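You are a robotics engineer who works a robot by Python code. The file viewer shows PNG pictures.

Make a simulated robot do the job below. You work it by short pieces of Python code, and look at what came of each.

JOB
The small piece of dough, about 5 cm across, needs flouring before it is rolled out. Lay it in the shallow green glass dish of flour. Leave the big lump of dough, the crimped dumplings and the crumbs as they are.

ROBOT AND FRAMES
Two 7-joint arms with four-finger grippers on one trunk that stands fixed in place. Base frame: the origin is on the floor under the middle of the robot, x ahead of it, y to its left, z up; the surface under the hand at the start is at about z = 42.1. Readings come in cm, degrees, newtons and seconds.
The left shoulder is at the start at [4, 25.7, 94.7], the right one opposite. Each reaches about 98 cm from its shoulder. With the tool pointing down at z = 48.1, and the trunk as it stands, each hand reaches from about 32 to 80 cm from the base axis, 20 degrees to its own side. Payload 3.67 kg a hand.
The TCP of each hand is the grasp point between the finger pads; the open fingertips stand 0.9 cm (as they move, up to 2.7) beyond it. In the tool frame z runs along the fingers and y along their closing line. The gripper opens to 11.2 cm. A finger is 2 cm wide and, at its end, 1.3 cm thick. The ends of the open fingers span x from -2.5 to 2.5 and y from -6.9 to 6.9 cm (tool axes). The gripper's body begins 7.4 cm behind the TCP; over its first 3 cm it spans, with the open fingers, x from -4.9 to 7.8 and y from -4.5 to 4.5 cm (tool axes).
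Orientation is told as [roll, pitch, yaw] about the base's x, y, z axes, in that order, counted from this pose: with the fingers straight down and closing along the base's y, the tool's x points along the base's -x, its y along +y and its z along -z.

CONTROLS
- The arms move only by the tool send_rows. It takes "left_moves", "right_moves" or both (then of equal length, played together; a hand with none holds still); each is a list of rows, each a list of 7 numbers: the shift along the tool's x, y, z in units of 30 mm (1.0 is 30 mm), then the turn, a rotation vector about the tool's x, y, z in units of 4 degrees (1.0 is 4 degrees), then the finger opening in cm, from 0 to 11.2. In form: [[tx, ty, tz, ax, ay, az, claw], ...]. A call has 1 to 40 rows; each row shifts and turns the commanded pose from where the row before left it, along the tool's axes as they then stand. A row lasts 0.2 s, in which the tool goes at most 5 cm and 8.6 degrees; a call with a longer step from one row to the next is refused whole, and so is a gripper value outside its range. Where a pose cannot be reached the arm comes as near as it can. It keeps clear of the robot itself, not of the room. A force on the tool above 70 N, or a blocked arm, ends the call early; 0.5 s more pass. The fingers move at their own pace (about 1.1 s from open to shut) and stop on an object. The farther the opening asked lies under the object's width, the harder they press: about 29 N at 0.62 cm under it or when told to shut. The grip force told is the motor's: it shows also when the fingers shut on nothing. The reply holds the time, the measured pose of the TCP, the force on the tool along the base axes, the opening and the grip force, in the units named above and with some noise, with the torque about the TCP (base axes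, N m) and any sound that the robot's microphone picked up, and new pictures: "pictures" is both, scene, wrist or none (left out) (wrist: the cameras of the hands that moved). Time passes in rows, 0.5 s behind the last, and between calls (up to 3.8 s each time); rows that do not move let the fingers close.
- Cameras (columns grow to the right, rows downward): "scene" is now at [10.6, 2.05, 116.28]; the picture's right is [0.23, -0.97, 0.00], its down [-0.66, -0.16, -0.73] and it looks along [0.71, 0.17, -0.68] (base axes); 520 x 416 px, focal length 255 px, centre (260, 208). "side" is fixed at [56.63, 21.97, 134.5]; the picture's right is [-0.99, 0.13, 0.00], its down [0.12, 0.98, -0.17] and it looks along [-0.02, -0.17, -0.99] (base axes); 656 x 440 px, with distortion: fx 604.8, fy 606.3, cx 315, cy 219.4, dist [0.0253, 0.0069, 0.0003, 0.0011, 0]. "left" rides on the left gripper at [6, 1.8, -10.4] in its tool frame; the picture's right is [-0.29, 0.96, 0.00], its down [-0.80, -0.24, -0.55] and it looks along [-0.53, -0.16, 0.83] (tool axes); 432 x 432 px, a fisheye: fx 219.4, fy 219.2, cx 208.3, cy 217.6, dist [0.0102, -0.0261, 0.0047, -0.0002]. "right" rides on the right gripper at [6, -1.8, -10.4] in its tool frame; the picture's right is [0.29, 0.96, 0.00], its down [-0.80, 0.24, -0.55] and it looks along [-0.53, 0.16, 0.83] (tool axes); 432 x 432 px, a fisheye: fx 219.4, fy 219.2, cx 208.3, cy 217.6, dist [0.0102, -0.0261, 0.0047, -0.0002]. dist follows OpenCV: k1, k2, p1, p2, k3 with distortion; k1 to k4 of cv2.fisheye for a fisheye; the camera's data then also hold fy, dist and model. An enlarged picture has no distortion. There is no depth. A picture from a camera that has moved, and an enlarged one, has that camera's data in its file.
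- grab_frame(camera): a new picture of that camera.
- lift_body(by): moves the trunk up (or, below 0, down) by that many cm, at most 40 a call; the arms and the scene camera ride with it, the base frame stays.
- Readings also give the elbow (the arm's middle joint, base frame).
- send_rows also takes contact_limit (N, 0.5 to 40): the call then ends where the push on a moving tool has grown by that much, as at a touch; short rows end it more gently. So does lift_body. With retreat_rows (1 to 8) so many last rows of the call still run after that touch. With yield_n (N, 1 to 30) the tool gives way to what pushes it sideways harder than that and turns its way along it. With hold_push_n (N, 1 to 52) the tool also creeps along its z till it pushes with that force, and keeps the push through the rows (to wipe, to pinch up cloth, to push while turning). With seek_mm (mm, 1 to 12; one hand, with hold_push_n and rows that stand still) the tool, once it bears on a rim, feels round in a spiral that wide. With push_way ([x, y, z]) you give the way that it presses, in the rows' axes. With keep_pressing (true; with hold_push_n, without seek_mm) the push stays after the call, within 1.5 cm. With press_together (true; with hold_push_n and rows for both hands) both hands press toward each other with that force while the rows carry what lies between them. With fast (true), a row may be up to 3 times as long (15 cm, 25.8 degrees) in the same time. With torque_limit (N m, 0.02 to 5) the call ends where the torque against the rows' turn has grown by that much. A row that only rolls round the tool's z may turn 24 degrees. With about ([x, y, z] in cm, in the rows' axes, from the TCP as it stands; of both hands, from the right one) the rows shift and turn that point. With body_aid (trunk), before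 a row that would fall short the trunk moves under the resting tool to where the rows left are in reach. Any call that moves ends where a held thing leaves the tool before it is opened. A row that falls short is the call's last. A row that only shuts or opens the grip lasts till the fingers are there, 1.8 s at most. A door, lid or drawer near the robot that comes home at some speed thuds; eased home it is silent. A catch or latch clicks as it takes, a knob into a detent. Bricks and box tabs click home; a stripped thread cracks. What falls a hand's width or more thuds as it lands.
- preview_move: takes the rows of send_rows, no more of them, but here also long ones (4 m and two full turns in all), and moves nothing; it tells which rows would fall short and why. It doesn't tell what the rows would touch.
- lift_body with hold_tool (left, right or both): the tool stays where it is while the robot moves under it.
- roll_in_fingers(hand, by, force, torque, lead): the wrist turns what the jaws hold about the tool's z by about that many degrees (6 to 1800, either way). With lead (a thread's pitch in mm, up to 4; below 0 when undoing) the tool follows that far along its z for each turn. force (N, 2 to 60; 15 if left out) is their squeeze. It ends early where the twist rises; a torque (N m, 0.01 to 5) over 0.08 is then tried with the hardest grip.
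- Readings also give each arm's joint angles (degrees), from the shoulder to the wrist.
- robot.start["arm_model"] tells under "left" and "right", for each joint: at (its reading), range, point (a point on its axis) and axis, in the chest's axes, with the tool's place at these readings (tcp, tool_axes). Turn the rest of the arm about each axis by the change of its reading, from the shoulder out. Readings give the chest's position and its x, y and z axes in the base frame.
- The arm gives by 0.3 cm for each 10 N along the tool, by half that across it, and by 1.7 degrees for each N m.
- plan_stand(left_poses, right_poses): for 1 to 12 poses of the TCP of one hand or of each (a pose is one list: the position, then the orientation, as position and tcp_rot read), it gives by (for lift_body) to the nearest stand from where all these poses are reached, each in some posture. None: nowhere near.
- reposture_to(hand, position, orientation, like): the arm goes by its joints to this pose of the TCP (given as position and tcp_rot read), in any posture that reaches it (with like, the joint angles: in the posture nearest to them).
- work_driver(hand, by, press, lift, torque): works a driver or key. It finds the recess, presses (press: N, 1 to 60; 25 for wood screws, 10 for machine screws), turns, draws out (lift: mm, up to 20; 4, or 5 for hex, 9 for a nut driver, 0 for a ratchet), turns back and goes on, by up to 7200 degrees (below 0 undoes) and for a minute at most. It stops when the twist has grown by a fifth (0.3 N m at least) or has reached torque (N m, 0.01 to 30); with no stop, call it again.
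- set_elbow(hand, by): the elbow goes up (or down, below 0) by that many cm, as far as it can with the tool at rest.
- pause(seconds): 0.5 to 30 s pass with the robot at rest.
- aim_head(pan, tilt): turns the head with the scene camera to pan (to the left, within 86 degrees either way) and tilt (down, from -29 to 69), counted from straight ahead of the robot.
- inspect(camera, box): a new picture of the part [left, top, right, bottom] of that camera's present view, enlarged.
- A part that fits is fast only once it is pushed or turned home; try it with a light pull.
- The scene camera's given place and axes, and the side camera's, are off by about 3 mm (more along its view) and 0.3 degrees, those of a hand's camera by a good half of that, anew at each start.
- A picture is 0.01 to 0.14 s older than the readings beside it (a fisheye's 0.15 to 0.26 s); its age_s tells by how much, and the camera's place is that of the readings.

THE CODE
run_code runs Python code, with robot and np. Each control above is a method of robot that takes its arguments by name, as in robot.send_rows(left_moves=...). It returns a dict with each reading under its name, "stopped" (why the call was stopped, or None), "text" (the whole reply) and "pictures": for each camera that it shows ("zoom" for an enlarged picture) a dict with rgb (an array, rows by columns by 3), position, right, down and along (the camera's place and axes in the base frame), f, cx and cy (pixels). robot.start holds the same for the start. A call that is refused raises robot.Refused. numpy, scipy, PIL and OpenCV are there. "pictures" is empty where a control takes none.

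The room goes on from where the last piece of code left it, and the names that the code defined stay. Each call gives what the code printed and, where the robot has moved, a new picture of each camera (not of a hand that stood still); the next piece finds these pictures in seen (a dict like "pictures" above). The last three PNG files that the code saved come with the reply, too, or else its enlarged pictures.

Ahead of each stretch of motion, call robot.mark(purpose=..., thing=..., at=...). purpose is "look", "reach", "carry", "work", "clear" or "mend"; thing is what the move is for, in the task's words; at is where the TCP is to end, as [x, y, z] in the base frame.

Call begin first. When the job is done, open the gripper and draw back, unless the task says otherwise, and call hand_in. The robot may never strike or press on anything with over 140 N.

Request:
begin()

```text
The code runs in /workdir/runs/start0.
t: 0.0
left_position: [55.58, 44.9, 65.44]
left_tcp_rot: [0.1, 0.1, 0.1]
left_ft_force: [-1.0, 0.1, 0.2]
left_ft_torque: [0.04, -0.01, 0.01]
left_finger_gap: 11.19
left_finger_force: 0.1
left_joint angles: [30.3, 53.4, -18.7, 96.1, 59.2, -107.8, 16.8]
left_elbow: [17.59, 53.21, 77.56]
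right_position: [56.8, -13.99, 62.68]
right_tcp_rot: [-0.1, 0.1, 0.0]
right_ft_force: [0.3, 0.2, 0.0]
right_ft_torque: [-0.01, 0.01, 0.0]
right_finger_gap: 11.17
right_finger_force: 0.0
right_joint angles: [56.1, 35.2, -60.4, 97.4, -116.5, 100.8, -127.6]
right_elbow: [30.34, -43.51, 79.13]
trunk travel left (down, up): [-6.8, 44.6]
chest position: [0.44, 0.19, 94.58]
chest axes: [[1.0, 0.0004, -0.0046], [-0.0004, 1.0, -0.001], [0.0046, 0.001, 1.0]]
head pan, tilt: [13.5, 42.8]
at 0 s; pictures: scene, right, left, side
```

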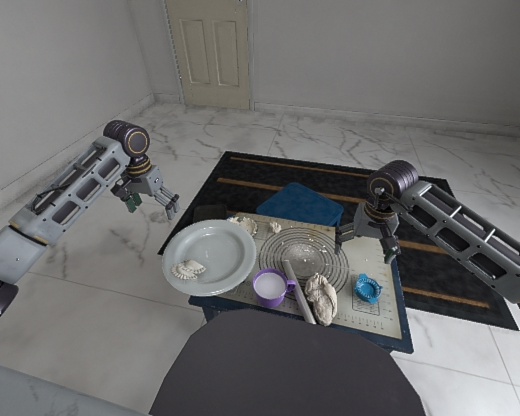

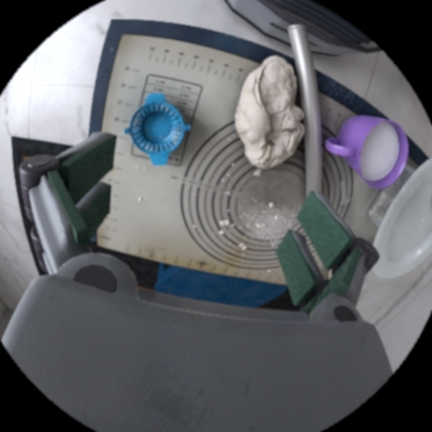

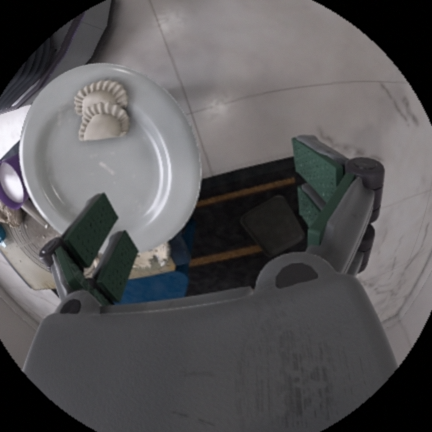

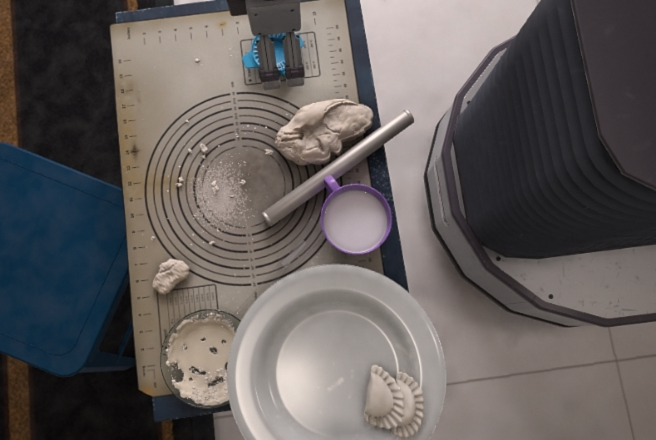

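```python
from PIL import Image
print(robot.start.keys())
for k,v in robot.start['pictures'].items():
    print(k,{a:b for a,b in v.items() if a!='rgb'})
z1=robot.inspect(camera='side',box=[130,240,290,420])['pictures']['zoom']
z2=robot.inspect(camera='scene',box=[210,195,300,265])['pictures']['zoom']
z3=robot.inspect(camera='side',box=[135,245,215,305])['pictures']['zoom']
for z in (z1,z2,z3): print(z['rgb'].shape,{a:b for a,b in z.items() if a!='rgb'})
```

```text
dict_keys(['stopped', 'text', 't', 'left_position', 'left_tcp_rot', 'left_ft_force', 'left_ft_torque', 'left_finger_gap', 'left_finger_force', 'left_joint angles', 'left_elbow', 'right_position', 'right_tcp_rot', 'right_ft_force', 'right_ft_torque', 'right_finger_gap', 'right_finger_force', 'right_joint angles', 'right_elbow', 'trunk travel left (down, up)', 'chest position', 'chest axes', 'head pan, tilt', 'pictures', 'arm_model'])
scene {'position': array([ 10.6 ,   2.05, 116.28]), 'right': array([ 0.233 , -0.9725,  0.    ]), 'down': array([-0.6636, -0.159 , -0.731 ]), 'along': array([ 0.7109,  0.1704, -0.6823]), 'f': 254.8, 'cx': 260.0, 'cy': 208.0, 'age_s': 0.13}
right {'position': array([ 50.77, -15.75,  73.12]), 'right': array([-2.879e-01,  9.577e-01, -7.000e-04]), 'down': array([0.7982, 0.2403, 0.5524]), 'along': array([ 0.5292,  0.1585, -0.8336]), 'f': 219.4, 'cx': 208.3, 'cy': 217.6, 'fy': 219.2, 'dist': array([ 0.0102, -0.0261,  0.0047, -0.0002]), 'model': 'fisheye', 'age_s': 0.164}
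left {'position': array([49.51, 46.57, 75.89]), 'right': array([ 0.2886,  0.9574, -0.0018]), 'down': array([ 0.7981, -0.2396,  0.553 ]), 'along': array([ 0.529 , -0.1611, -0.8332]), 'f': 219.4, 'cx': 208.3, 'cy': 217.6, 'fy': 219.2, 'dist': array([ 0.0102, -0.0261,  0.0047, -0.0002]), 'model': 'fisheye', 'age_s': 0.175}
side {'position': array([ 56.63,  21.97, 134.5 ]), 'right': array([-0.992 ,  0.1259,  0.    ]), 'down': array([ 0.1241,  0.9779, -0.1681]), 'along': array([-0.0212, -0.1668, -0.9858]), 'f': 604.8, 'cx': 315.0, 'cy': 219.4, 'fy': 606.3, 'dist': array([0.0253, 0.0069, 0.0003, 0.0011, 0.    ]), 'model': 'radial', 'age_s': 0.124}
(444, 656, 3) {'position': array([ 56.63,  21.97, 134.5 ]), 'right': array([-0.992 ,  0.1259,  0.    ]), 'down': array([ 0.1241,  0.9779, -0.1681]), 'along': array([-0.0212, -0.1668, -0.9858]), 'f': 1499.4, 'cx': 587.8, 'cy': -50.9, 'age_s': 0.124}
(416, 520, 3) {'position': array([ 10.6 ,   2.05, 116.28]), 'right': array([ 0.233 , -0.9725,  0.    ]), 'down': array([-0.6636, -0.159 , -0.731 ]), 'along': array([ 0.7109,  0.1704, -0.6823]), 'f': 1472.3, 'cx': 288.9, 'cy': 80.9, 'age_s': 0.13}
(444, 656, 3) {'position': array([ 56.63,  21.97, 134.5 ]), 'right': array([-0.992 ,  0.1259,  0.    ]), 'down': array([ 0.1241,  0.9779, -0.1681]), 'along': array([-0.0212, -0.1668, -0.9858]), 'f': 4487.7, 'cx': 1365.6, 'cy': -189.0, 'age_s': 0.124}
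at 0 s; pictures: 002_zoom.png, 003_zoom.png, 004_zoom.png
```

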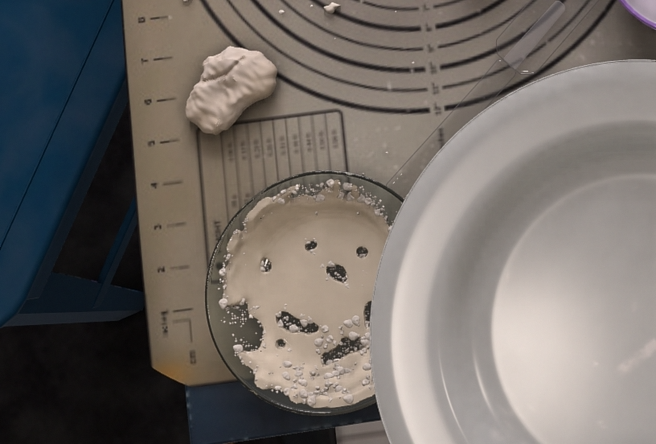

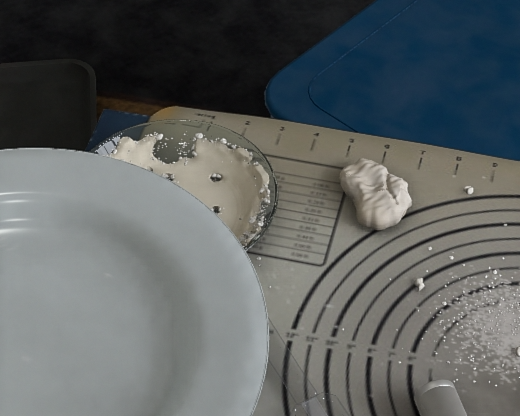

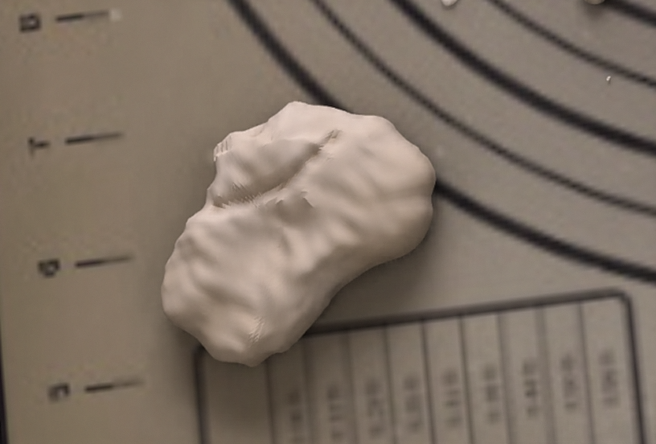

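```python
import cv2
def ray(c,u,v):
    if c.get('model')=='fisheye':
        K=np.array([[c['f'],0,c['cx']],[0,c['fy'],c['cy']],[0,0,1]])
        x,y=cv2.fisheye.undistortPoints(np.array([[[u,v]]],float),K,np.array(c['dist']))[0,0]
    elif c.get('model')=='radial':
        K=np.array([[c['f'],0,c['cx']],[0,c['fy'],c['cy']],[0,0,1]])
        x,y=cv2.undistortPoints(np.array([[[u,v]]],float),K,np.array(c['dist']))[0,0]
    else:
        x=(u-c['cx'])/c['f'];y=(v-c['cy'])/c['f']
    d=x*np.array(c['right'])+y*np.array(c['down'])+np.array(c['along'])
    return np.array(c['position']),d/np.linalg.norm(d)
def onz(c,u,v,z):
    p,d=ray(c,u,v);return p+d*(z-p[2])/d[2]
def tri(*obs):
    A=np.zeros((3,3));b=np.zeros(3);rs=[ray(*o) for o in obs]
    for p,d in rs:
        M=np.eye(3)-np.outer(d,d);A+=M;b+=M@p
    X=np.linalg.solve(A,b)
    return X.round(2),[round(float(np.linalg.norm(np.cross(X-p,d))),2) for p,d in rs]
def proj(c,X):
    X=np.atleast_2d(X)-c['position']
    P=np.stack([X@c['right'],X@c['down'],X@c['along']],1)
    if c.get('model')=='fisheye':
        K=np.array([[c['f'],0,c['cx']],[0,c['fy'],c['cy']],[0,0,1]])
        return cv2.fisheye.projectPoints(P[None],np.zeros(3),np.zeros(3),K,np.array(c['dist']))[0][0]
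    if c.get('model')=='radial':
        K=np.array([[c['f'],0,c['cx']],[0,c['fy'],c['cy']],[0,0,1]])
        return cv2.projectPoints(P,np.zeros(3),np.zeros(3),K,np.array(c['dist']))[0][:,0]
    return np.stack([P[:,0]/P[:,2]*c['f']+c['cx'],P[:,1]/P[:,2]*c['f']+c['cy']],1)
print('table corner',tri((z1,340,111),(z2,325,265)))
print('crumb',tri((z1,332,7),(z2,420,285)))
print('hole',tri((z1,266,264),(z2,216,177)))
print('hole2',tri((z1,310,245),(z2,216.5,209)))
print('dough',tri((z3,298,230),(z2,377,192)))
print('dough crease end',tri((z3,335,135),(z2,397,201)))
for p in [(163,295),(250,366),(434,190),(295,103),(215,150),(345,285),(400,125),(190,220)]:
    print(p,onz(z3,*p,43.5).round(2))
z4=robot.inspect(camera='scene',box=[150,200,310,328])['pictures']['zoom']
z5=robot.inspect(camera='side',box=[150,235,460,440])['pictures']['zoom']
z6=robot.inspect(camera='left',box=[0,150,220,310])['pictures']['zoom']
```

```text
table corner (array([71.01, 14.29, 42.42]), [0.17, 0.17])
crumb (array([70.83,  7.94, 42.45]), [0.07, 0.07])
hole (array([76.1 , 22.92, 43.35]), [0.08, 0.08])
hole2 (array([73.42, 22.15, 43.21]), [0.08, 0.08])
dough (array([77.34, 12.16, 43.23]), [0.21, 0.21])
dough crease end (array([76.22, 10.53, 43.98]), [0.1, 0.1])
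(163, 295) [80.02 13.35 43.5 ]
(250, 366) [78.39 14.99 43.5 ]
(434, 190) [74.39 11.93 43.5 ]
(295, 103) [77.04  9.81 43.5 ]
(215, 150) [78.73 10.56 43.5 ]
(345, 285) [76.35 13.61 43.5 ]
(400, 125) [74.96 10.52 43.5 ]
(190, 220) [79.35 11.91 43.5 ]
at 0 s; pictures: 005_zoom.png, 006_zoom.png, 007_zoom.png
```

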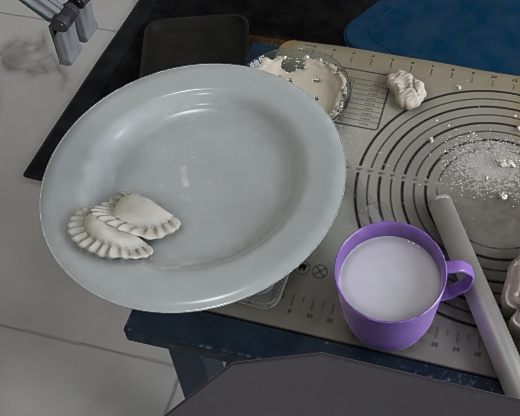

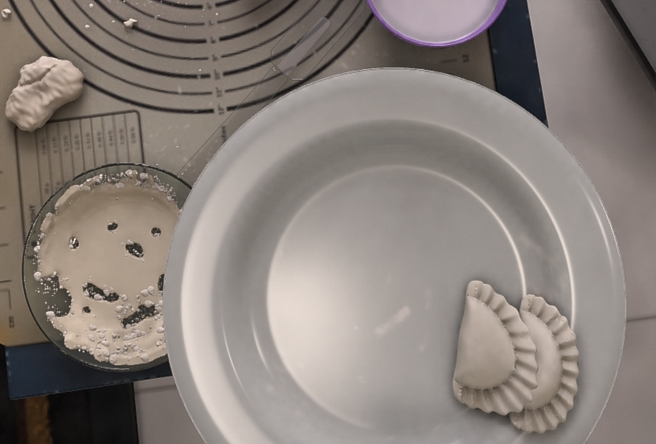

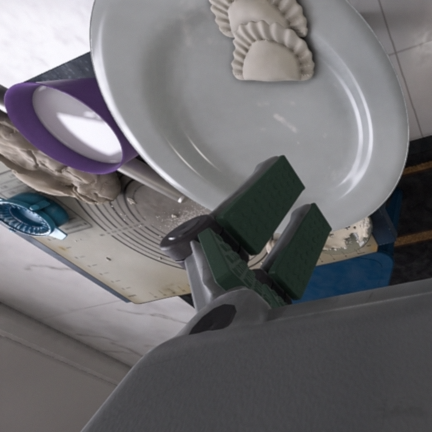

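```python
from scipy.optimize import least_squares
def fitc(obs,x0):
    def res(x):
        return [np.linalg.norm(onz(c,u,v,x[2])[:2]-x[:2])-x[3] for c,u,v in obs]
    r=least_squares(res,x0);return r.x.round(2),np.round(r.fun,2)
plate=[(z5,*p) for p in [(165,305),(400,68),(626,305),(193,186),(550,128),(205,441),(285,93),(597,420)]]+[(z4,*p) for p in [(215,64),(41,200),(175,311),(346,170),(100,281),(100,103),(300,266),(300,87)]]+[(z6,*p) for p in [(91,40),(408,130),(130,150),(370,213),(180,192)]]
print(fitc(plate,[55,27,55,14]))
dish=[(z1,*p) for p in [(206,293),(325,171),(400,196),(325,415),(240,210),(240,378),(375,403)]]+[(z2,*p) for p in [(277,195),(180,120),(248,249),(100,146),(250,143)]]
print(fitc(dish,[73,25,45,7]))
print(tri((z5,477,283),(z4,179,228)),tri((z5,460,392),(z4,126,194)))
print(tri((z5,477,283),(z4,179,228),(z6,236,78)))
z7=robot.inspect(camera='side',box=[150,300,260,415])['pictures']['zoom']
z8=robot.inspect(camera='scene',box=[220,208,265,243])['pictures']['zoom']
z9=robot.inspect(camera='scene',box=[260,214,295,240])['pictures']['zoom']
print(robot.start['arm_model'])
```

```text
(array([54.73, 28.7 , 51.09, 14.47]), array([-0.08, -0.07,  0.3 , -0.01,  0.2 ,  0.18,  0.04,  0.32,  0.12,
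        0.08,  0.02,  0.04, -0.98, -0.04,  0.25,  0.17, -0.07,  0.18,
        0.24, -0.39, -0.5 ]))
(array([72.47, 24.9 , 44.88,  6.95]), array([-0.02, -0.07, -0.05,  0.07, -0.06, -0.08,  0.11,  0.07,  0.1 ,
        0.  , -0.19,  0.11]))
(array([49.24, 28.65, 49.53]), [0.14, 0.14]) (array([51.35, 35.05, 49.92]), [0.25, 0.25])
(array([49.25, 28.62, 49.61]), [0.16, 0.12, 0.07])
{'left': {'at': [30.26, 53.37, -18.67, 96.06, 59.24, -107.78, 16.8], 'range': [[-66.0, 170.0], [-23.0, 147.0], [-147.0, 147.0], [2.0, 144.0], [-164.0, 164.0], [-115.0, 115.0], [-172.0, 172.0]], 'point': [[3.57, 18.01, 0.13], [3.57, 25.56, 0.13], [6.76, 34.02, -5.28], [17.28, 53.16, -17.06], [30.2, 52.16, -14.63], [54.91, 44.69, -6.15], [54.95, 44.7, -11.65]], 'axis': [[0.0, -1.0, -0.001], [0.8615, -0.0005, 0.5078], [-0.303, -0.803, 0.5132], [0.1102, -0.5644, -0.8181], [-0.9093, 0.275, -0.3122], [-0.2884, -0.9575, -0.0034], [-0.0078, -0.0012, 1.0]], 'slides': [False, False, False, False, False, False, False], 'tcp': [55.08, 44.72, -28.3], 'tool_axes': [[-1.0, -0.0006, -0.0078], [-0.0006, 1.0, 0.0012], [0.0078, 0.0012, -1.0]]}, 'right': {'at': [56.12, 35.19, -60.39, 97.43, -116.45, 100.75, -127.55], 'range': [[-66.0, 170.0], [-23.0, 147.0], [-147.0, 147.0], [2.0, 144.0], [-164.0, 164.0], [-115.0, 115.0], [-172.0, 172.0]], 'point': [[3.57, -18.21, 0.09], [3.57, -25.75, 0.08], [10.75, -31.82, -4.7], [29.72, -43.69, -15.41], [39.83, -35.28, -14.35], [56.05, -14.12, -9.13], [56.09, -14.11, -14.63]], 'axis': [[0.0, -1.0, -0.001], [-0.5537, 0.0009, -0.8327], [0.6806, -0.5757, -0.4531], [0.2443, -0.4047, 0.8812], [0.597, 0.7789, 0.1922], [-0.793, 0.6092, -0.0058], [0.0081, 0.001, -1.0]], 'slides': [False, False, False, False, False, False, False], 'tcp': [56.23, -14.1, -31.28], 'tool_axes': [[-1.0, -0.0004,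 -0.0081], [-0.0004, 1.0, 0.001], [0.0081, 0.001, -1.0]]}}
at 0 s; pictures: 008_zoom.png, 009_zoom.png, 010_zoom.png
```

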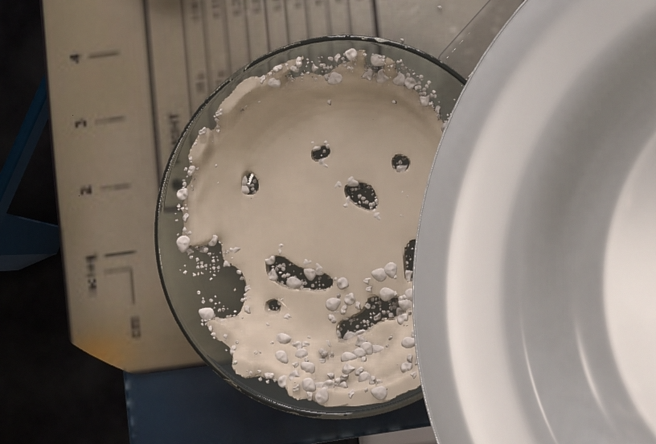

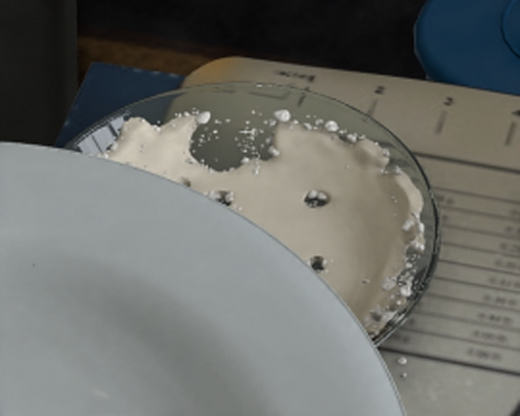

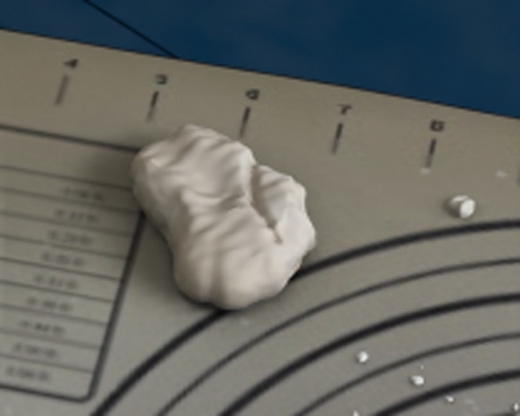

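```python
g1=robot.inspect(camera='scene',box=[95,145,195,228])['pictures']['zoom']
g2=robot.inspect(camera='scene',box=[320,185,420,268])['pictures']['zoom']
g3=robot.inspect(camera='side',box=[210,0,350,100])['pictures']['zoom']
for t in (0,-5,-8,-10,-12,-15,-18,-20):
    r=robot.plan_stand(left_poses=[[77.0,12.2,45.1,0,t,30]])
    print(t,r['text'])
```

```text
0 by: None
-5 by: None
-8 by: None
-10 by: None
-12 by: None
-15 by: None
-18 by: None
-20 by: None
at 0 s; pictures: scene, side, 011_zoom.png, 012_zoom.png, 013_zoom.png
```

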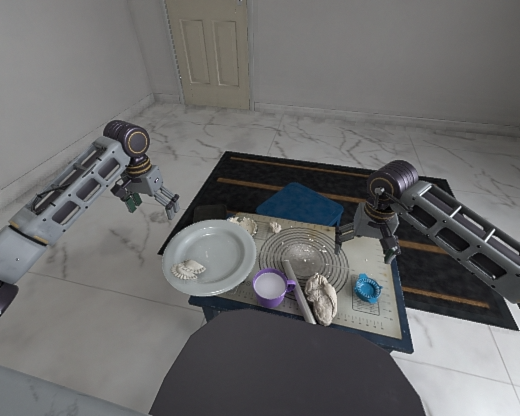

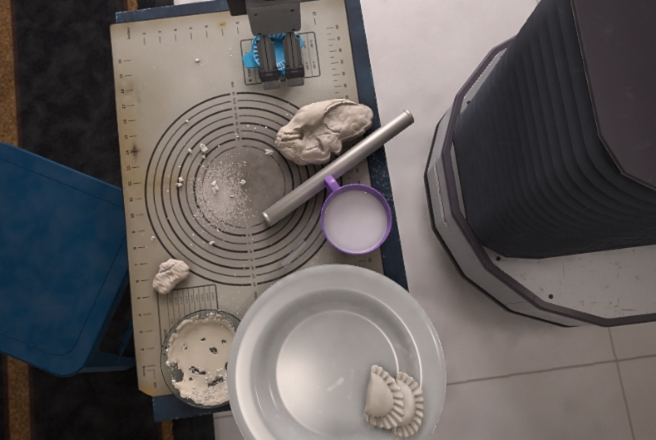

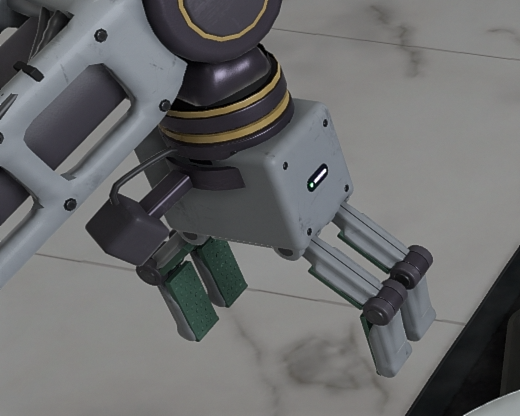

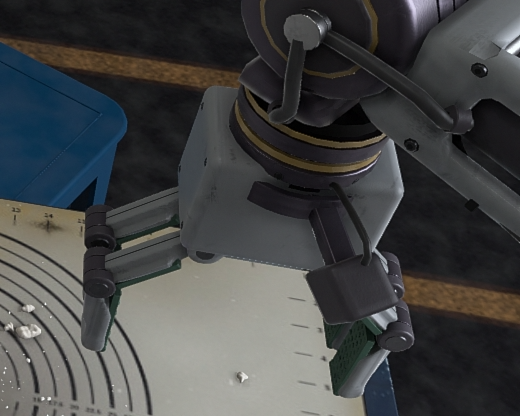

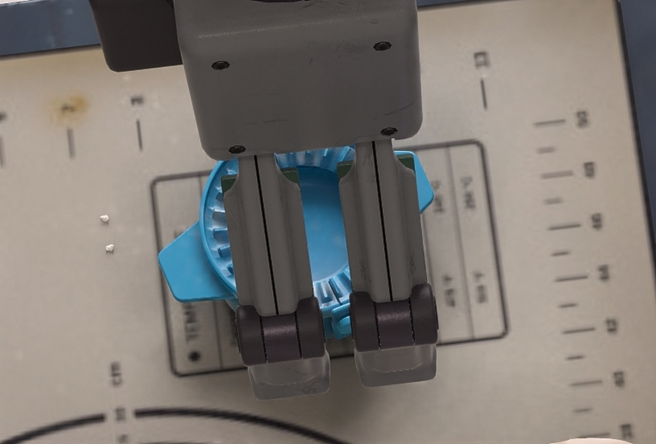

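```python
from scipy.spatial.transform import Rotation as Rot
R0=np.diag([-1.,1,-1])
def Rm(rpy): return Rot.from_euler('xyz',rpy,degrees=True).as_matrix()@R0
def rpy_of(R): return Rot.from_matrix(R@R0.T).as_euler('xyz',degrees=True)
def row(p0,Ra,p1,Rb,g):
    t=Ra.T@(np.array(p1)-np.array(p0))/3
    a=Rot.from_matrix(Ra.T@Rb).as_rotvec(degrees=True)/4
    return [*map(float,t),*map(float,a),float(g)]
pL=np.array(robot.start['left_position']);RL=Rm(robot.start['left_tcp_rot'])
for rp in ([0,-10,30],[0,-15,30],[0,-20,30],[0,-25,30],[-10,-12,30],[0,-15,15]):
    r=robot.preview_move(left_moves=[row(pL,RL,[76.8,12.1,45.1],Rm(rp),7)])
    print(rp,r['text'])
    print(robot.plan_stand(left_poses=[[76.8,12.1,45.1,*rp]])['text'])
for rp in ([0,0,0],[0,-5,0],[0,-10,0],[0,-15,0]):
    r=robot.preview_move(left_moves=[row(pL,RL,[74,24.3,46.3],Rm(rp),7)])
    print(rp,r['text'])
    print(robot.plan_stand(left_poses=[[74,24.3,46.3,*rp]])['text'])
```

```text
[0, -10, 30] left hand would fall short: row 1 (row 1: the arm is stretched; short by 1.2 cm and 1.0 degrees; the last pose is in reach with the trunk moved by -5.0 cm; with body_aid the robot looks for a place from which the rows are in reach)
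by: None
[0, -15, 30] every row is in reach
by: None
[0, -20, 30] every row is in reach
by: None
[0, -25, 30] every row is in reach
by: None
[-10, -12, 30] every row is in reach
by: None
[0, -15, 15] every row is in reach
by: None
[0, 0, 0] every row is in reach
by: None
[0, -5, 0] every row is in reach
by: None
[0, -10, 0] every row is in reach
by: 0.0
[0, -15, 0] every row is in reach
by: 0.0
at 0 s; pictures: scene, side
```

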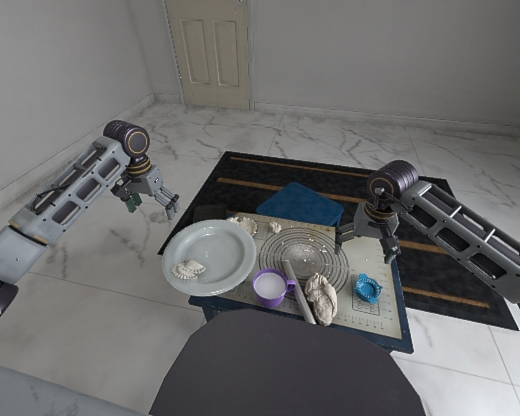

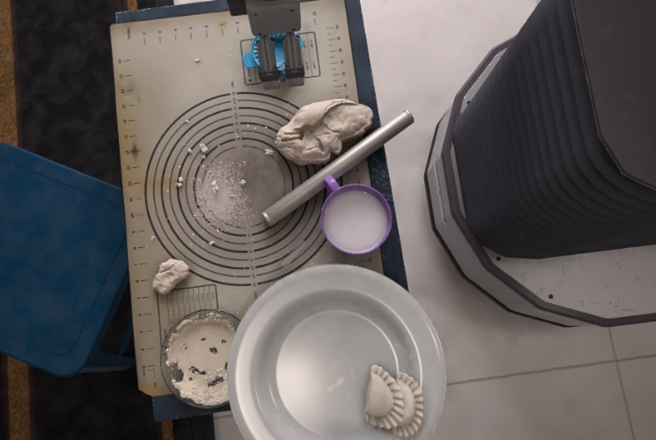

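```python
def ortho(c,z,x0,x1,y0,y1,s=40):
    xs=np.arange(x1,x0,-1/s);ys=np.arange(y1,y0,-1/s)
    X,Y=np.meshgrid(xs,ys,indexing='ij')
    uv=proj(c,np.stack([X.ravel(),Y.ravel(),np.full(X.size,z)],1)).astype(np.float32)
    return cv2.remap(c['rgb'],uv[:,0].reshape(X.shape),uv[:,1].reshape(X.shape),cv2.INTER_LINEAR)
rows=[]
for c in (z3,z9):
    ims=[]
    for z in (42.3,43.3,44.3):
        im=ortho(c,z,72,82,8,17).copy()
        for k in range(0,400,40):
            im[k,::4]=(0,255,0)
            if k<360: im[::4,k]=(0,255,0)
        ims.append(im)
    rows.append(np.hstack(ims))
Image.fromarray(np.vstack(rows)).save('ortho.png')
print('tick7',tri((z3,122,136),(z9,338,152)),'tick6',tri((z3,132,259),(z9,245,135)),'tick5',tri((z3,142,383),(z9,153,120)),'tick8',tri((z3,110,14),(z9,432,166)))
print('crease',tri((z3,335,135),(z9,281,242)),tri((z3,220,205),(z9,250,168)))
am=robot.start['arm_model']['left']
def fk(q,cp=None,ca=None):
    pts=np.array(am['point'],float);ax=np.array(am['axis'],float);tcp=np.array(am['tcp'],float);T=np.array(am['tool_axes'],float).T
    for i in range(7):
        Ri=Rot.from_rotvec(ax[i]/np.linalg.norm(ax[i])*np.radians(q[i]-am['at'][i])).as_matrix();o=pts[i].copy()
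        pts[i+1:]=(pts[i+1:]-o)@Ri.T+o;ax[i+1:]=ax[i+1:]@Ri.T;tcp=Ri@(tcp-o)+o;T=Ri@T
    return tcp,T,pts
for e in (2,10,20,30,40,50):
    q=list(am['at']);q[3]=e;_,_,pts=fk(q);print(e,np.linalg.norm(pts[5]-pts[1]).round(2))
for dz in (0,-6):
  for P,rp in (([76.8,12.1,45.1],[0,-8,30]),([76.8,12.1,45.1],[0,-10,30]),([76.8,12.1,45.1],[0,-12,30]),([76.8,12.1,45.1],[0,-15,30]),([74,24.3,46.3],[0,-10,0]),([74,24.3,46.3],[0,-5,0])):
    w=np.array(P)-22.15*Rm(rp)[:,2];print(dz,P,rp,np.linalg.norm(w-np.array([4,25.7,94.7+dz])).round(2))
```

```text
tick7 (array([80.93,  9.74, 42.41]), [0.17, 0.17]) tick6 (array([80.92, 12.28, 42.47]), [0.17, 0.17]) tick5 (array([80.93, 14.82, 42.43]), [0.17, 0.17]) tick8 (array([80.96,  7.19, 42.46]), [0.16, 0.16])
crease (array([76.31, 10.46, 43.61]), [0.12, 0.12]) (array([78.71, 11.66, 43.64]), [0.05, 0.05])
2 75.19
10 75.37
20 75.08
30 74.22
40 72.8
50 70.82
0 [76.8, 12.1, 45.1] [0, -8, 30] 76.9
0 [76.8, 12.1, 45.1] [0, -10, 30] 76.41
0 [76.8, 12.1, 45.1] [0, -12, 30] 75.95
0 [76.8, 12.1, 45.1] [0, -15, 30] 75.29
0 [74, 24.3, 46.3] [0, -10, 0] 71.31
0 [74, 24.3, 46.3] [0, -5, 0] 73.0
-6 [76.8, 12.1, 45.1] [0, -8, 30] 74.95
-6 [76.8, 12.1, 45.1] [0, -10, 30] 74.44
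-6 [76.8, 12.1, 45.1] [0, -12, 30] 73.95
-6 [76.8, 12.1, 45.1] [0, -15, 30] 73.25
-6 [74, 24.3, 46.3] [0, -10, 0] 69.3
-6 [74, 24.3, 46.3] [0, -5, 0] 71.06
at 0 s; pictures: ortho.png
```

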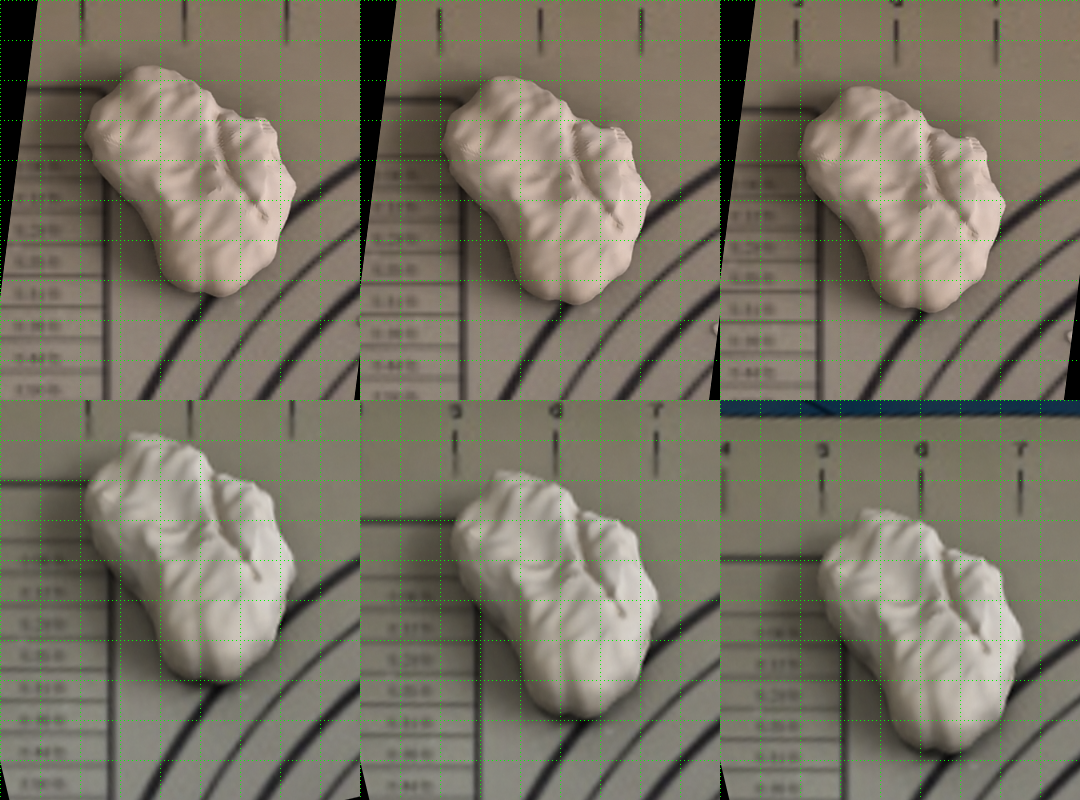

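```python
from scipy.spatial.transform import Slerp
from math import comb
def path(p0,Ra,ctrl,Rb,g0,g1,n,rs=(0,1)):
    P=np.array([p0,*ctrl],float);m=len(P)-1
    u=np.linspace(0,1,400)
    B=sum(np.outer(comb(m,k)*u**k*(1-u)**(m-k),P[k]) for k in range(m+1))
    L=np.r_[0,np.cumsum(np.linalg.norm(np.diff(B,axis=0),axis=1))];L/=L[-1]
    sl=Slerp([0,1],Rot.from_matrix([Ra,Rb]))
    rows=[];poses=[];pp=np.array(p0,float);Rp=Ra
    for i in range(1,n+1):
        s=0.5-0.5*np.cos(np.pi*i/n)
        p=np.array([np.interp(s,L,B[:,k]) for k in range(3)])
        R=sl(np.clip((s-rs[0])/(rs[1]-rs[0]),0,1)).as_matrix()
        rows.append(row(pp,Rp,p,R,g0+(g1-g0)*s));poses.append((p,R));pp,Rp=p,R
    return rows,poses
def cur(r): return np.array(r['left_position']),Rm(r['left_tcp_rot'])
RG=Rm([0,-9,31])
PG=np.array([76.9,12.1,45.2])
PRE=PG-7.5*RG[:,2]
robot.mark(purpose='reach',thing='small piece of dough',at=[float(v) for v in PG])
r=robot.lift_body(by=-6.5)
print(r['text'])
p,R=cur(r)
rows,poses=path(p,R,[[66,30,60.5],[74.5,11.5,61],PRE],RG,11.2,6.8,18)
print(np.array([q[0] for q in poses]).round(1))
pv=robot.preview_move(left_moves=rows);print(pv['text'])
if 'every row is in reach' in pv['text'] and r['stopped'] is None:
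    r=robot.send_rows(left_moves=rows);print(r['text'])
```

```text
t: 1.4
left_position: [55.65, 45.05, 59.42]
left_tcp_rot: [0.0, 0.1, 0.1]
left_ft_force: [-0.2, -0.2, 0.4]
left_ft_torque: [0.02, -0.03, 0.0]
left_finger_gap: 11.19
left_finger_force: 0.1
left_joint angles: [30.4, 53.4, -18.7, 96.0, 59.4, -107.9, 16.8]
left_elbow: [17.62, 53.36, 70.81]
right_position: [56.71, -14.05, 56.46]
right_tcp_rot: [-0.1, 0.1, 0.0]
right_ft_force: [-0.2, 0.8, -0.3]
right_ft_torque: [0.0, 0.01, -0.03]
right_finger_gap: 11.17
right_finger_force: 0.1
right_joint angles: [56.3, 35.3, -60.5, 97.4, -116.2, 100.8, -127.5]
right_elbow: [30.1, -43.92, 72.85]
trunk travel left (down, up): [-0.3, 51.1]
chest position: [0.29, 0.06, 88.14]
chest axes: [[1.0, 0.0, -0.0043], [0.0, 1.0, -0.001], [0.0043, 0.001, 1.0]]
head pan, tilt: [13.5, 42.8]
[[55.8 44.8 59.4]
 [56.4 44.  59.5]
 [57.2 42.7 59.6]
 [58.4 41.  59.7]
 [59.8 38.8 59.8]
 [61.3 36.2 59.9]
 [63.  33.4 60. ]
 [64.8 30.3 60. ]
 [66.6 27.1 59.9]
 [68.4 23.9 59.7]
 [70.1 20.8 59.3]
 [71.7 18.  58.7]
 [73.1 15.5 57.8]
 [74.3 13.5 56.6]
 [75.1 12.2 55.2]
 [75.6 11.6 53.8]
 [75.8 11.5 52.9]
 [75.9 11.5 52.6]]
every row is in reach
t: 6.0
left_position: [75.93, 11.28, 52.54]
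left_tcp_rot: [0.1, -9.0, 30.8]
left_ft_force: [-0.4, 0.2, -0.3]
left_ft_torque: [-0.03, 0.01, 0.02]
left_finger_gap: 6.85
left_finger_force: 0.1
left_joint angles: [61.4, 4.3, -45.1, 46.1, 32.8, -90.5, 57.7]
left_elbow: [36.13, 25.82, 73.69]
right_position: [56.74, -14.12, 56.31]
right_tcp_rot: [0.0, 0.1, 0.0]
right_ft_force: [-0.5, 0.5, -0.1]
right_ft_torque: [0.0, 0.01, -0.01]
right_finger_gap: 11.17
right_finger_force: 0.0
right_joint angles: [56.3, 35.3, -60.6, 97.5, -116.3, 100.7, -127.5]
right_elbow: [30.1, -43.92, 72.85]
left joints allow a turn about the tool's z of: [230.0, -120.0]
trunk travel left (down, up): [-0.3, 51.1]
chest position: [0.56, -0.01, 88.13]
chest axes: [[1.0, 0.0, -0.0055], [0.0, 1.0, 0.0006], [0.0055, -0.0006, 1.0]]
head pan, tilt: [13.5, 42.8]
at 6 s; pictures: scene, right, left, side
```

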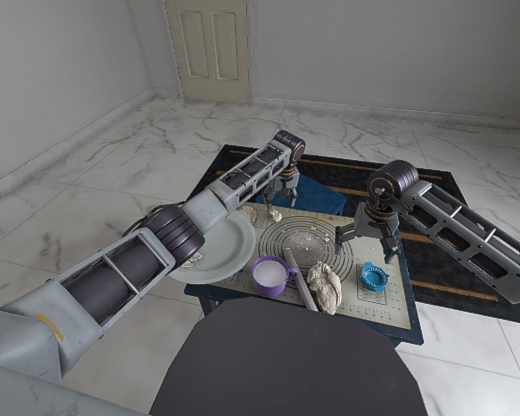

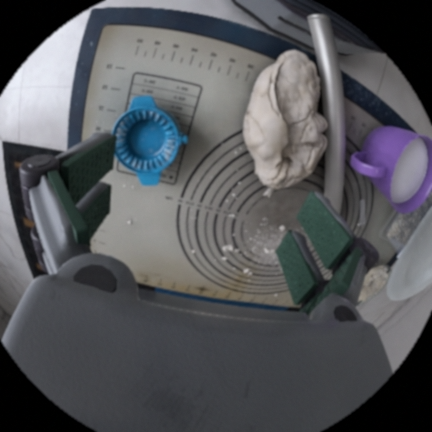

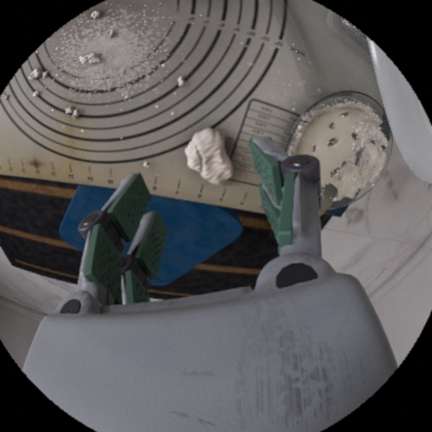

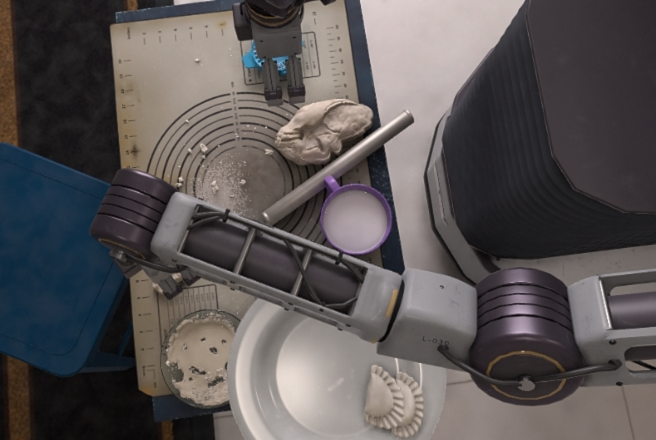

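```python
h1=robot.inspect(camera='left',box=[120,80,300,260])['pictures']['zoom']
h2=robot.inspect(camera='left',box=[265,60,425,220])['pictures']['zoom']
s1=robot.inspect(camera='scene',box=[240,160,325,228])['pictures']['zoom']
def big(c,k=2): return cv2.resize(c['rgb'],None,fx=k,fy=k,interpolation=cv2.INTER_CUBIC)
Image.fromarray(np.hstack([big(h1),big(h2)])).save('h.png')
Image.fromarray(big(s1)).save('s.png')
rows=[]
for c in (z3,h1):
    ims=[]
    for z in (42.1,43.0,43.8):
        im=ortho(c,z,72,82,8,17).copy()
        for k in range(0,400,40):
            im[k,::4]=(0,255,0)
            if k<360: im[::4,k]=(0,255,0)
        ims.append(im)
    rows.append(np.hstack(ims))
Image.fromarray(np.vstack(rows)).save('ortho.png')
print({a:b for a,b in h1.items() if a!='rgb'})
```

```text
{'position': array([68.36,  8.9 , 61.8 ]), 'right': array([-0.2458,  0.9683,  0.0453]), 'down': array([0.7244, 0.1524, 0.6724]), 'along': array([ 0.6441,  0.1982, -0.7389]), 'f': 422.8, 'cx': 210.9, 'cy': 337.7, 'age_s': 0.167}
at 6 s; pictures: h.png, s.png, ortho.png
```

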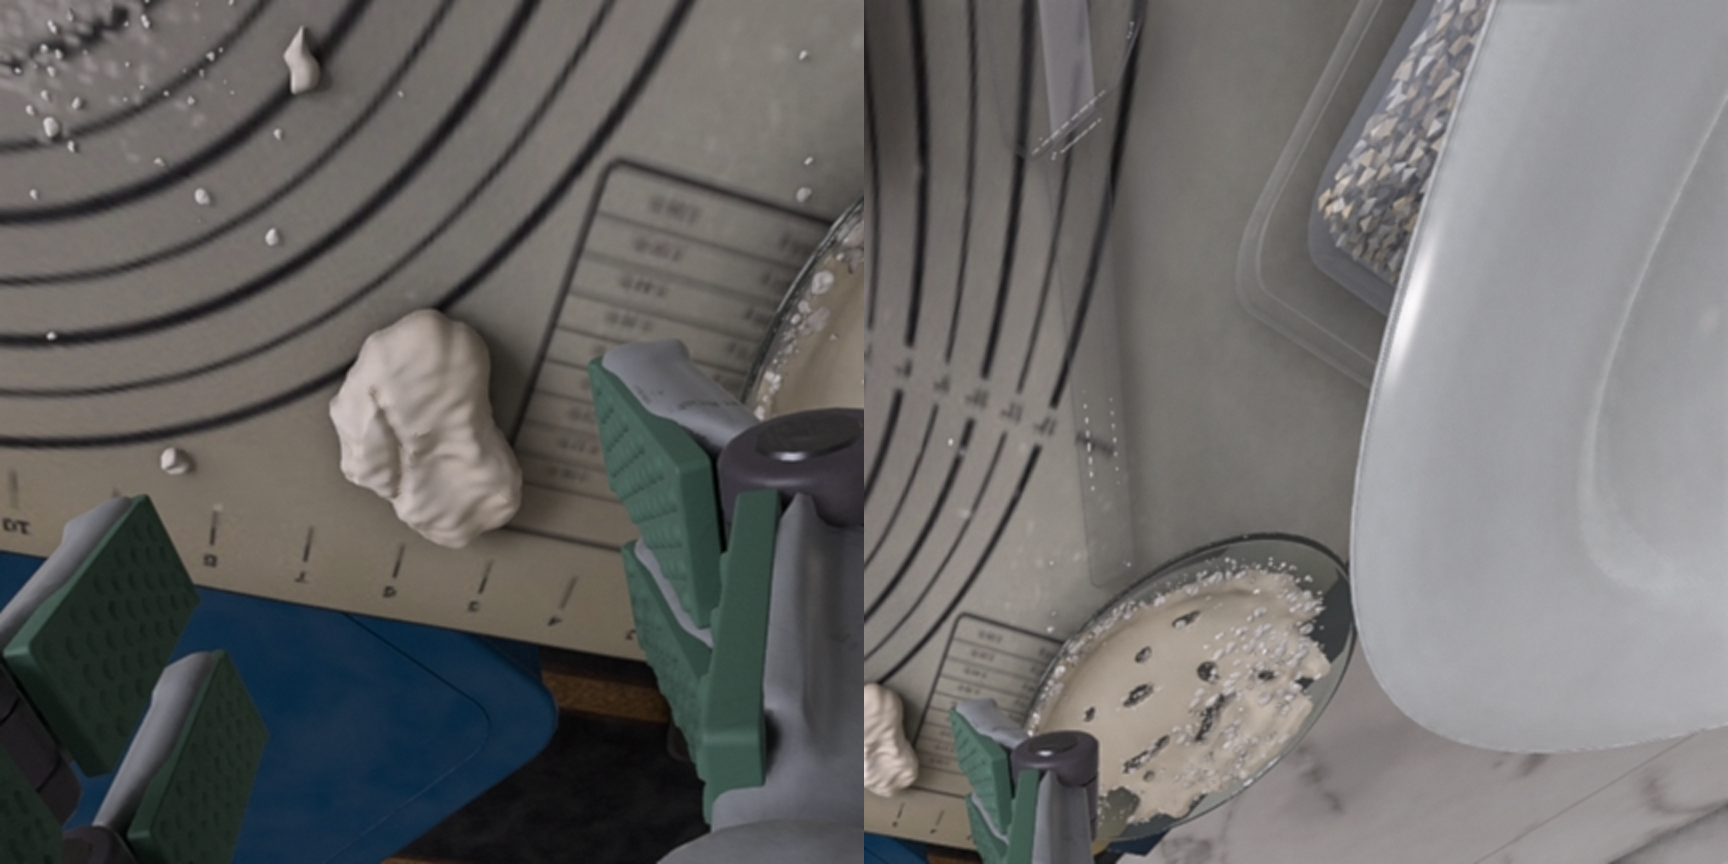

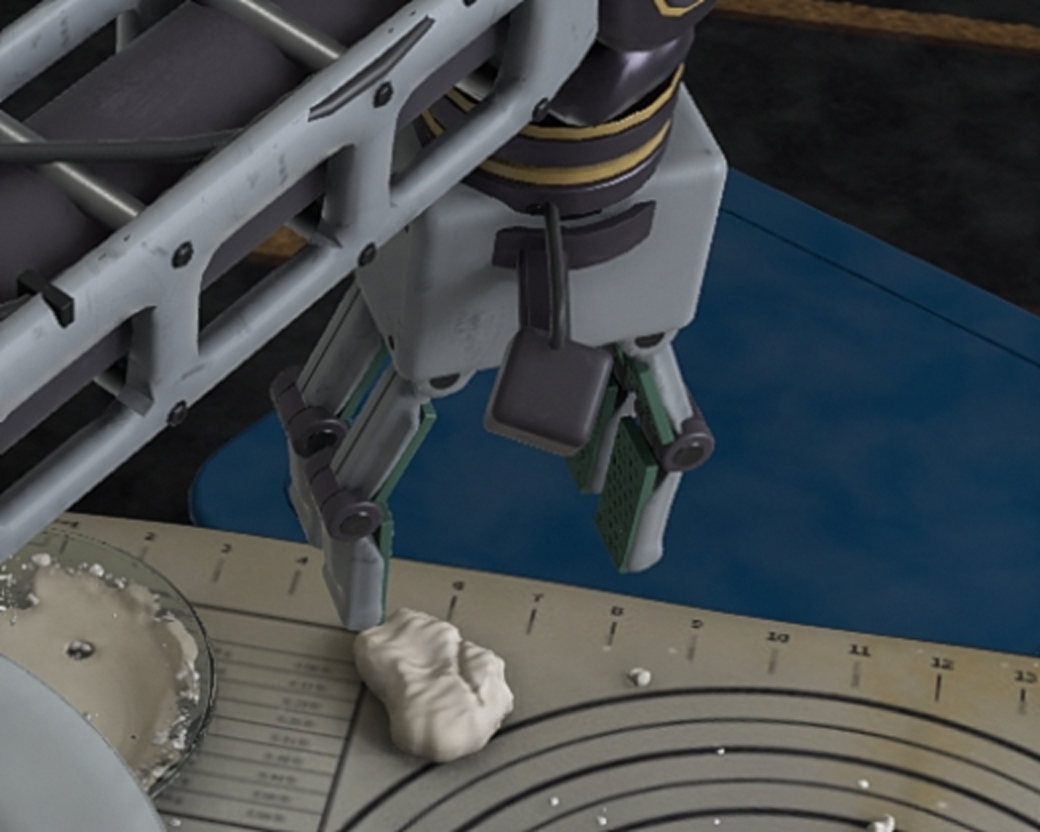

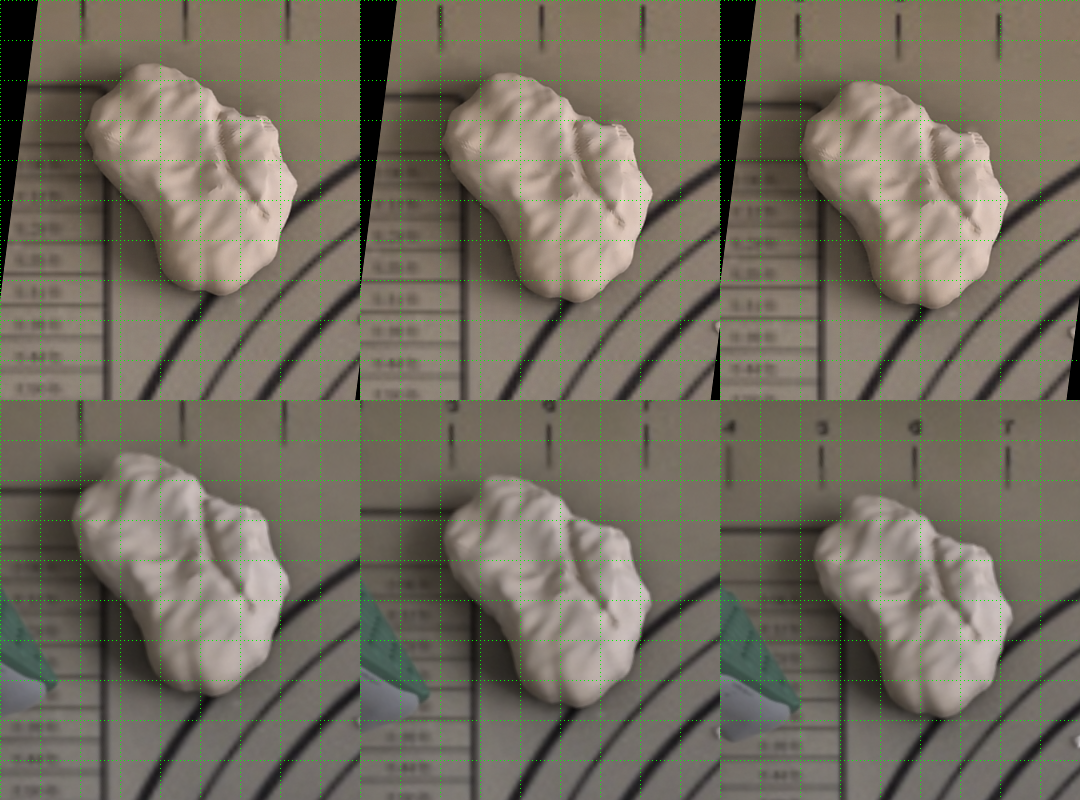

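```python
p,R=cur(r)
def toolpt(c,u,v,axis,val,p,R):
    o,d=ray(c,u,v);o=R.T@(o-p);d=R.T@d
    return (o+d*(val-o[axis])/d[axis]).round(2)
for nm,(u,v) in dict(near_out=(146,495),near_in=(200,602),far_in=(226,650),far_out=(269,738),top=(6,655)).items():
    print(nm,toolpt(h1,u/2,v/2,1,-3.42,p,R))
print(toolpt(h1,146/2,495/2,0,2.5,p,R),toolpt(h1,589/2,362/2,0,2.5,p,R))
for a,b in (((146,495),(622,572)),((589,362),(389,620)),((200,602),(596,522)),((226,650),(583,491))):
    X,e=tri((h1,a[0]/2,a[1]/2),(s1,b[0]/2,b[1]/2));print(X,e,(R.T@(X-p)).round(2))
c0=robot.start['pictures']['left']
print('open',toolpt(c0,105,193,1,-5.6,pL,RL),toolpt(c0,105,193,0,2.5,pL,RL))
out=np.array([onz(z3,*q,42.9) for q in [(163,295),(175,325),(215,358),(250,366),(285,350),(320,315),(345,285),(375,266),(410,253),(432,220),(434,175),(400,130),(380,117),(335,110),(295,103),(265,124),(232,133),(215,150),(208,200),(188,222),(166,265)]])
for yaw in (22,26,30,34,38):
    a=np.array([np.cos(np.radians(yaw)),np.sin(np.radians(yaw))]);b=np.array([-a[1],a[0]])
    u=(out[:,:2]-[77.3,12.2])@a;v=(out[:,:2]-[77.3,12.2])@b
    print(yaw,u.min().round(2),u.max().round(2),v.min().round(2),v.max().round(2))
    if yaw==30: print(np.c_[u,v].round(2).tolist())
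print('holes',tri((z1,266,264),(h2,(1090-864)/2,714/2)),tri((z1,310,245),(h2,(1143-864)/2,654/2)),tri((z1,336,273),(h2,(1207-864)/2,671/2)))
print('holes b',tri((z1,310,245),(h2,(1090-864)/2,714/2)),tri((z1,362,252),(h2,(1143-864)/2,654/2)),tri((z1,336,273),(h2,(1138-864)/2,695/2)))
print('corner',tri((z1,340,111),(h1,613/2,160/2)))
```

```text
near_out [ 2.84 -3.42  1.5 ]
near_in [ 0.98 -3.42  1.49]
far_in [-0.   -3.42  1.55]
far_out [-1.88 -3.42  1.49]
top [ 3.06 -3.42 -3.24]
[ 2.5  -3.97  2.73] [2.5  3.32 2.69]
[75.97  6.78 50.  ] [0.17, 0.17] [ 2.64 -3.89  2.15]
[72.07 12.63 50.62] [0.07, 0.07] [2.89 3.13 1.49]
[77.8   7.79 50.11] [0.14, 0.14] [ 0.56 -3.96  2.36]
[78.21  8.32 50.81] [0.18, 0.18] [-0.17 -3.71  1.77]
open [ 2.75 -5.6   0.08] [ 2.5  -6.14  0.86]
22 -2.85 3.13 -2.32 2.14
26 -2.81 3.17 -2.34 2.04
30 -2.76 3.19 -2.35 1.93
[[3.03, -0.49], [3.19, 0.16], [2.92, 1.2], [2.45, 1.76], [1.7, 1.93], [0.73, 1.78], [-0.03, 1.59], [-0.74, 1.64], [-1.45, 1.85], [-2.2, 1.58], [-2.76, 0.85], [-2.74, -0.32], [-2.57, -0.79], [-1.92, -1.46], [-1.35, -2.08], [-0.61, -2.09], [0.03, -2.35], [0.51, -2.28], [1.2, -1.52], [1.79, -1.4], [2.64, -0.95]]
34 -2.75 3.19 -2.35 1.95
38 -2.76 3.18 -2.33 2.04
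holes (array([74.99, 23.11, 41.88]), [1.36, 1.36]) (array([71.63, 22.07, 44.59]), [1.49, 1.49]) (array([70.75, 23.93, 45.85]), [0.81, 0.81])
holes b (array([73.37, 22.23, 42.97]), [0.06, 0.06]) (array([70.37, 23.03, 42.83]), [0.04, 0.04]) (array([72.02, 24.06, 42.86]), [0.05, 0.05])
corner (array([70.91, 14.44, 42.36]), [0.04, 0.04])
at 6 s; pictures: none, as the robot has not moved
```

```python
PG=np.array([77.05,12.05,45.3]);RG=Rm([0,-9,30.5])
robot.mark(purpose='reach',thing='small piece of dough',at=[float(v) for v in PG])
p,R=cur(r)
rows,poses=path(p,R,[PG],RG,6.8,6.8,9)
pv=robot.preview_move(left_moves=rows);print(pv['text'])
def show(r): print({k:r[k] for k in ('stopped','t','left_position','left_tcp_rot','left_ft_force','left_finger_gap','left_finger_force','left_joint angles')})
if 'every row is in reach' in pv['text']:
    r=robot.send_rows(left_moves=rows,contact_limit=6);show(r)
    h3=robot.inspect(camera='left',box=[110,110,320,300])['pictures']['zoom']
    s2=robot.inspect(camera='scene',box=[250,188,310,236])['pictures']['zoom']
```

```text
every row is in reach
{'stopped': None, 't': 10.4, 'left_position': [77.11, 11.92, 45.42], 'left_tcp_rot': [0.2, -9.0, 30.7], 'left_ft_force': [-0.4, -0.4, 0.0], 'left_finger_gap': 6.85, 'left_finger_force': 0.1, 'left_joint angles': [62.4, -1.0, -45.2, 29.4, 31.5, -79.0, 53.2]}
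at 10 s; pictures: scene, left, side, 053_zoom.png, 054_zoom.png
```

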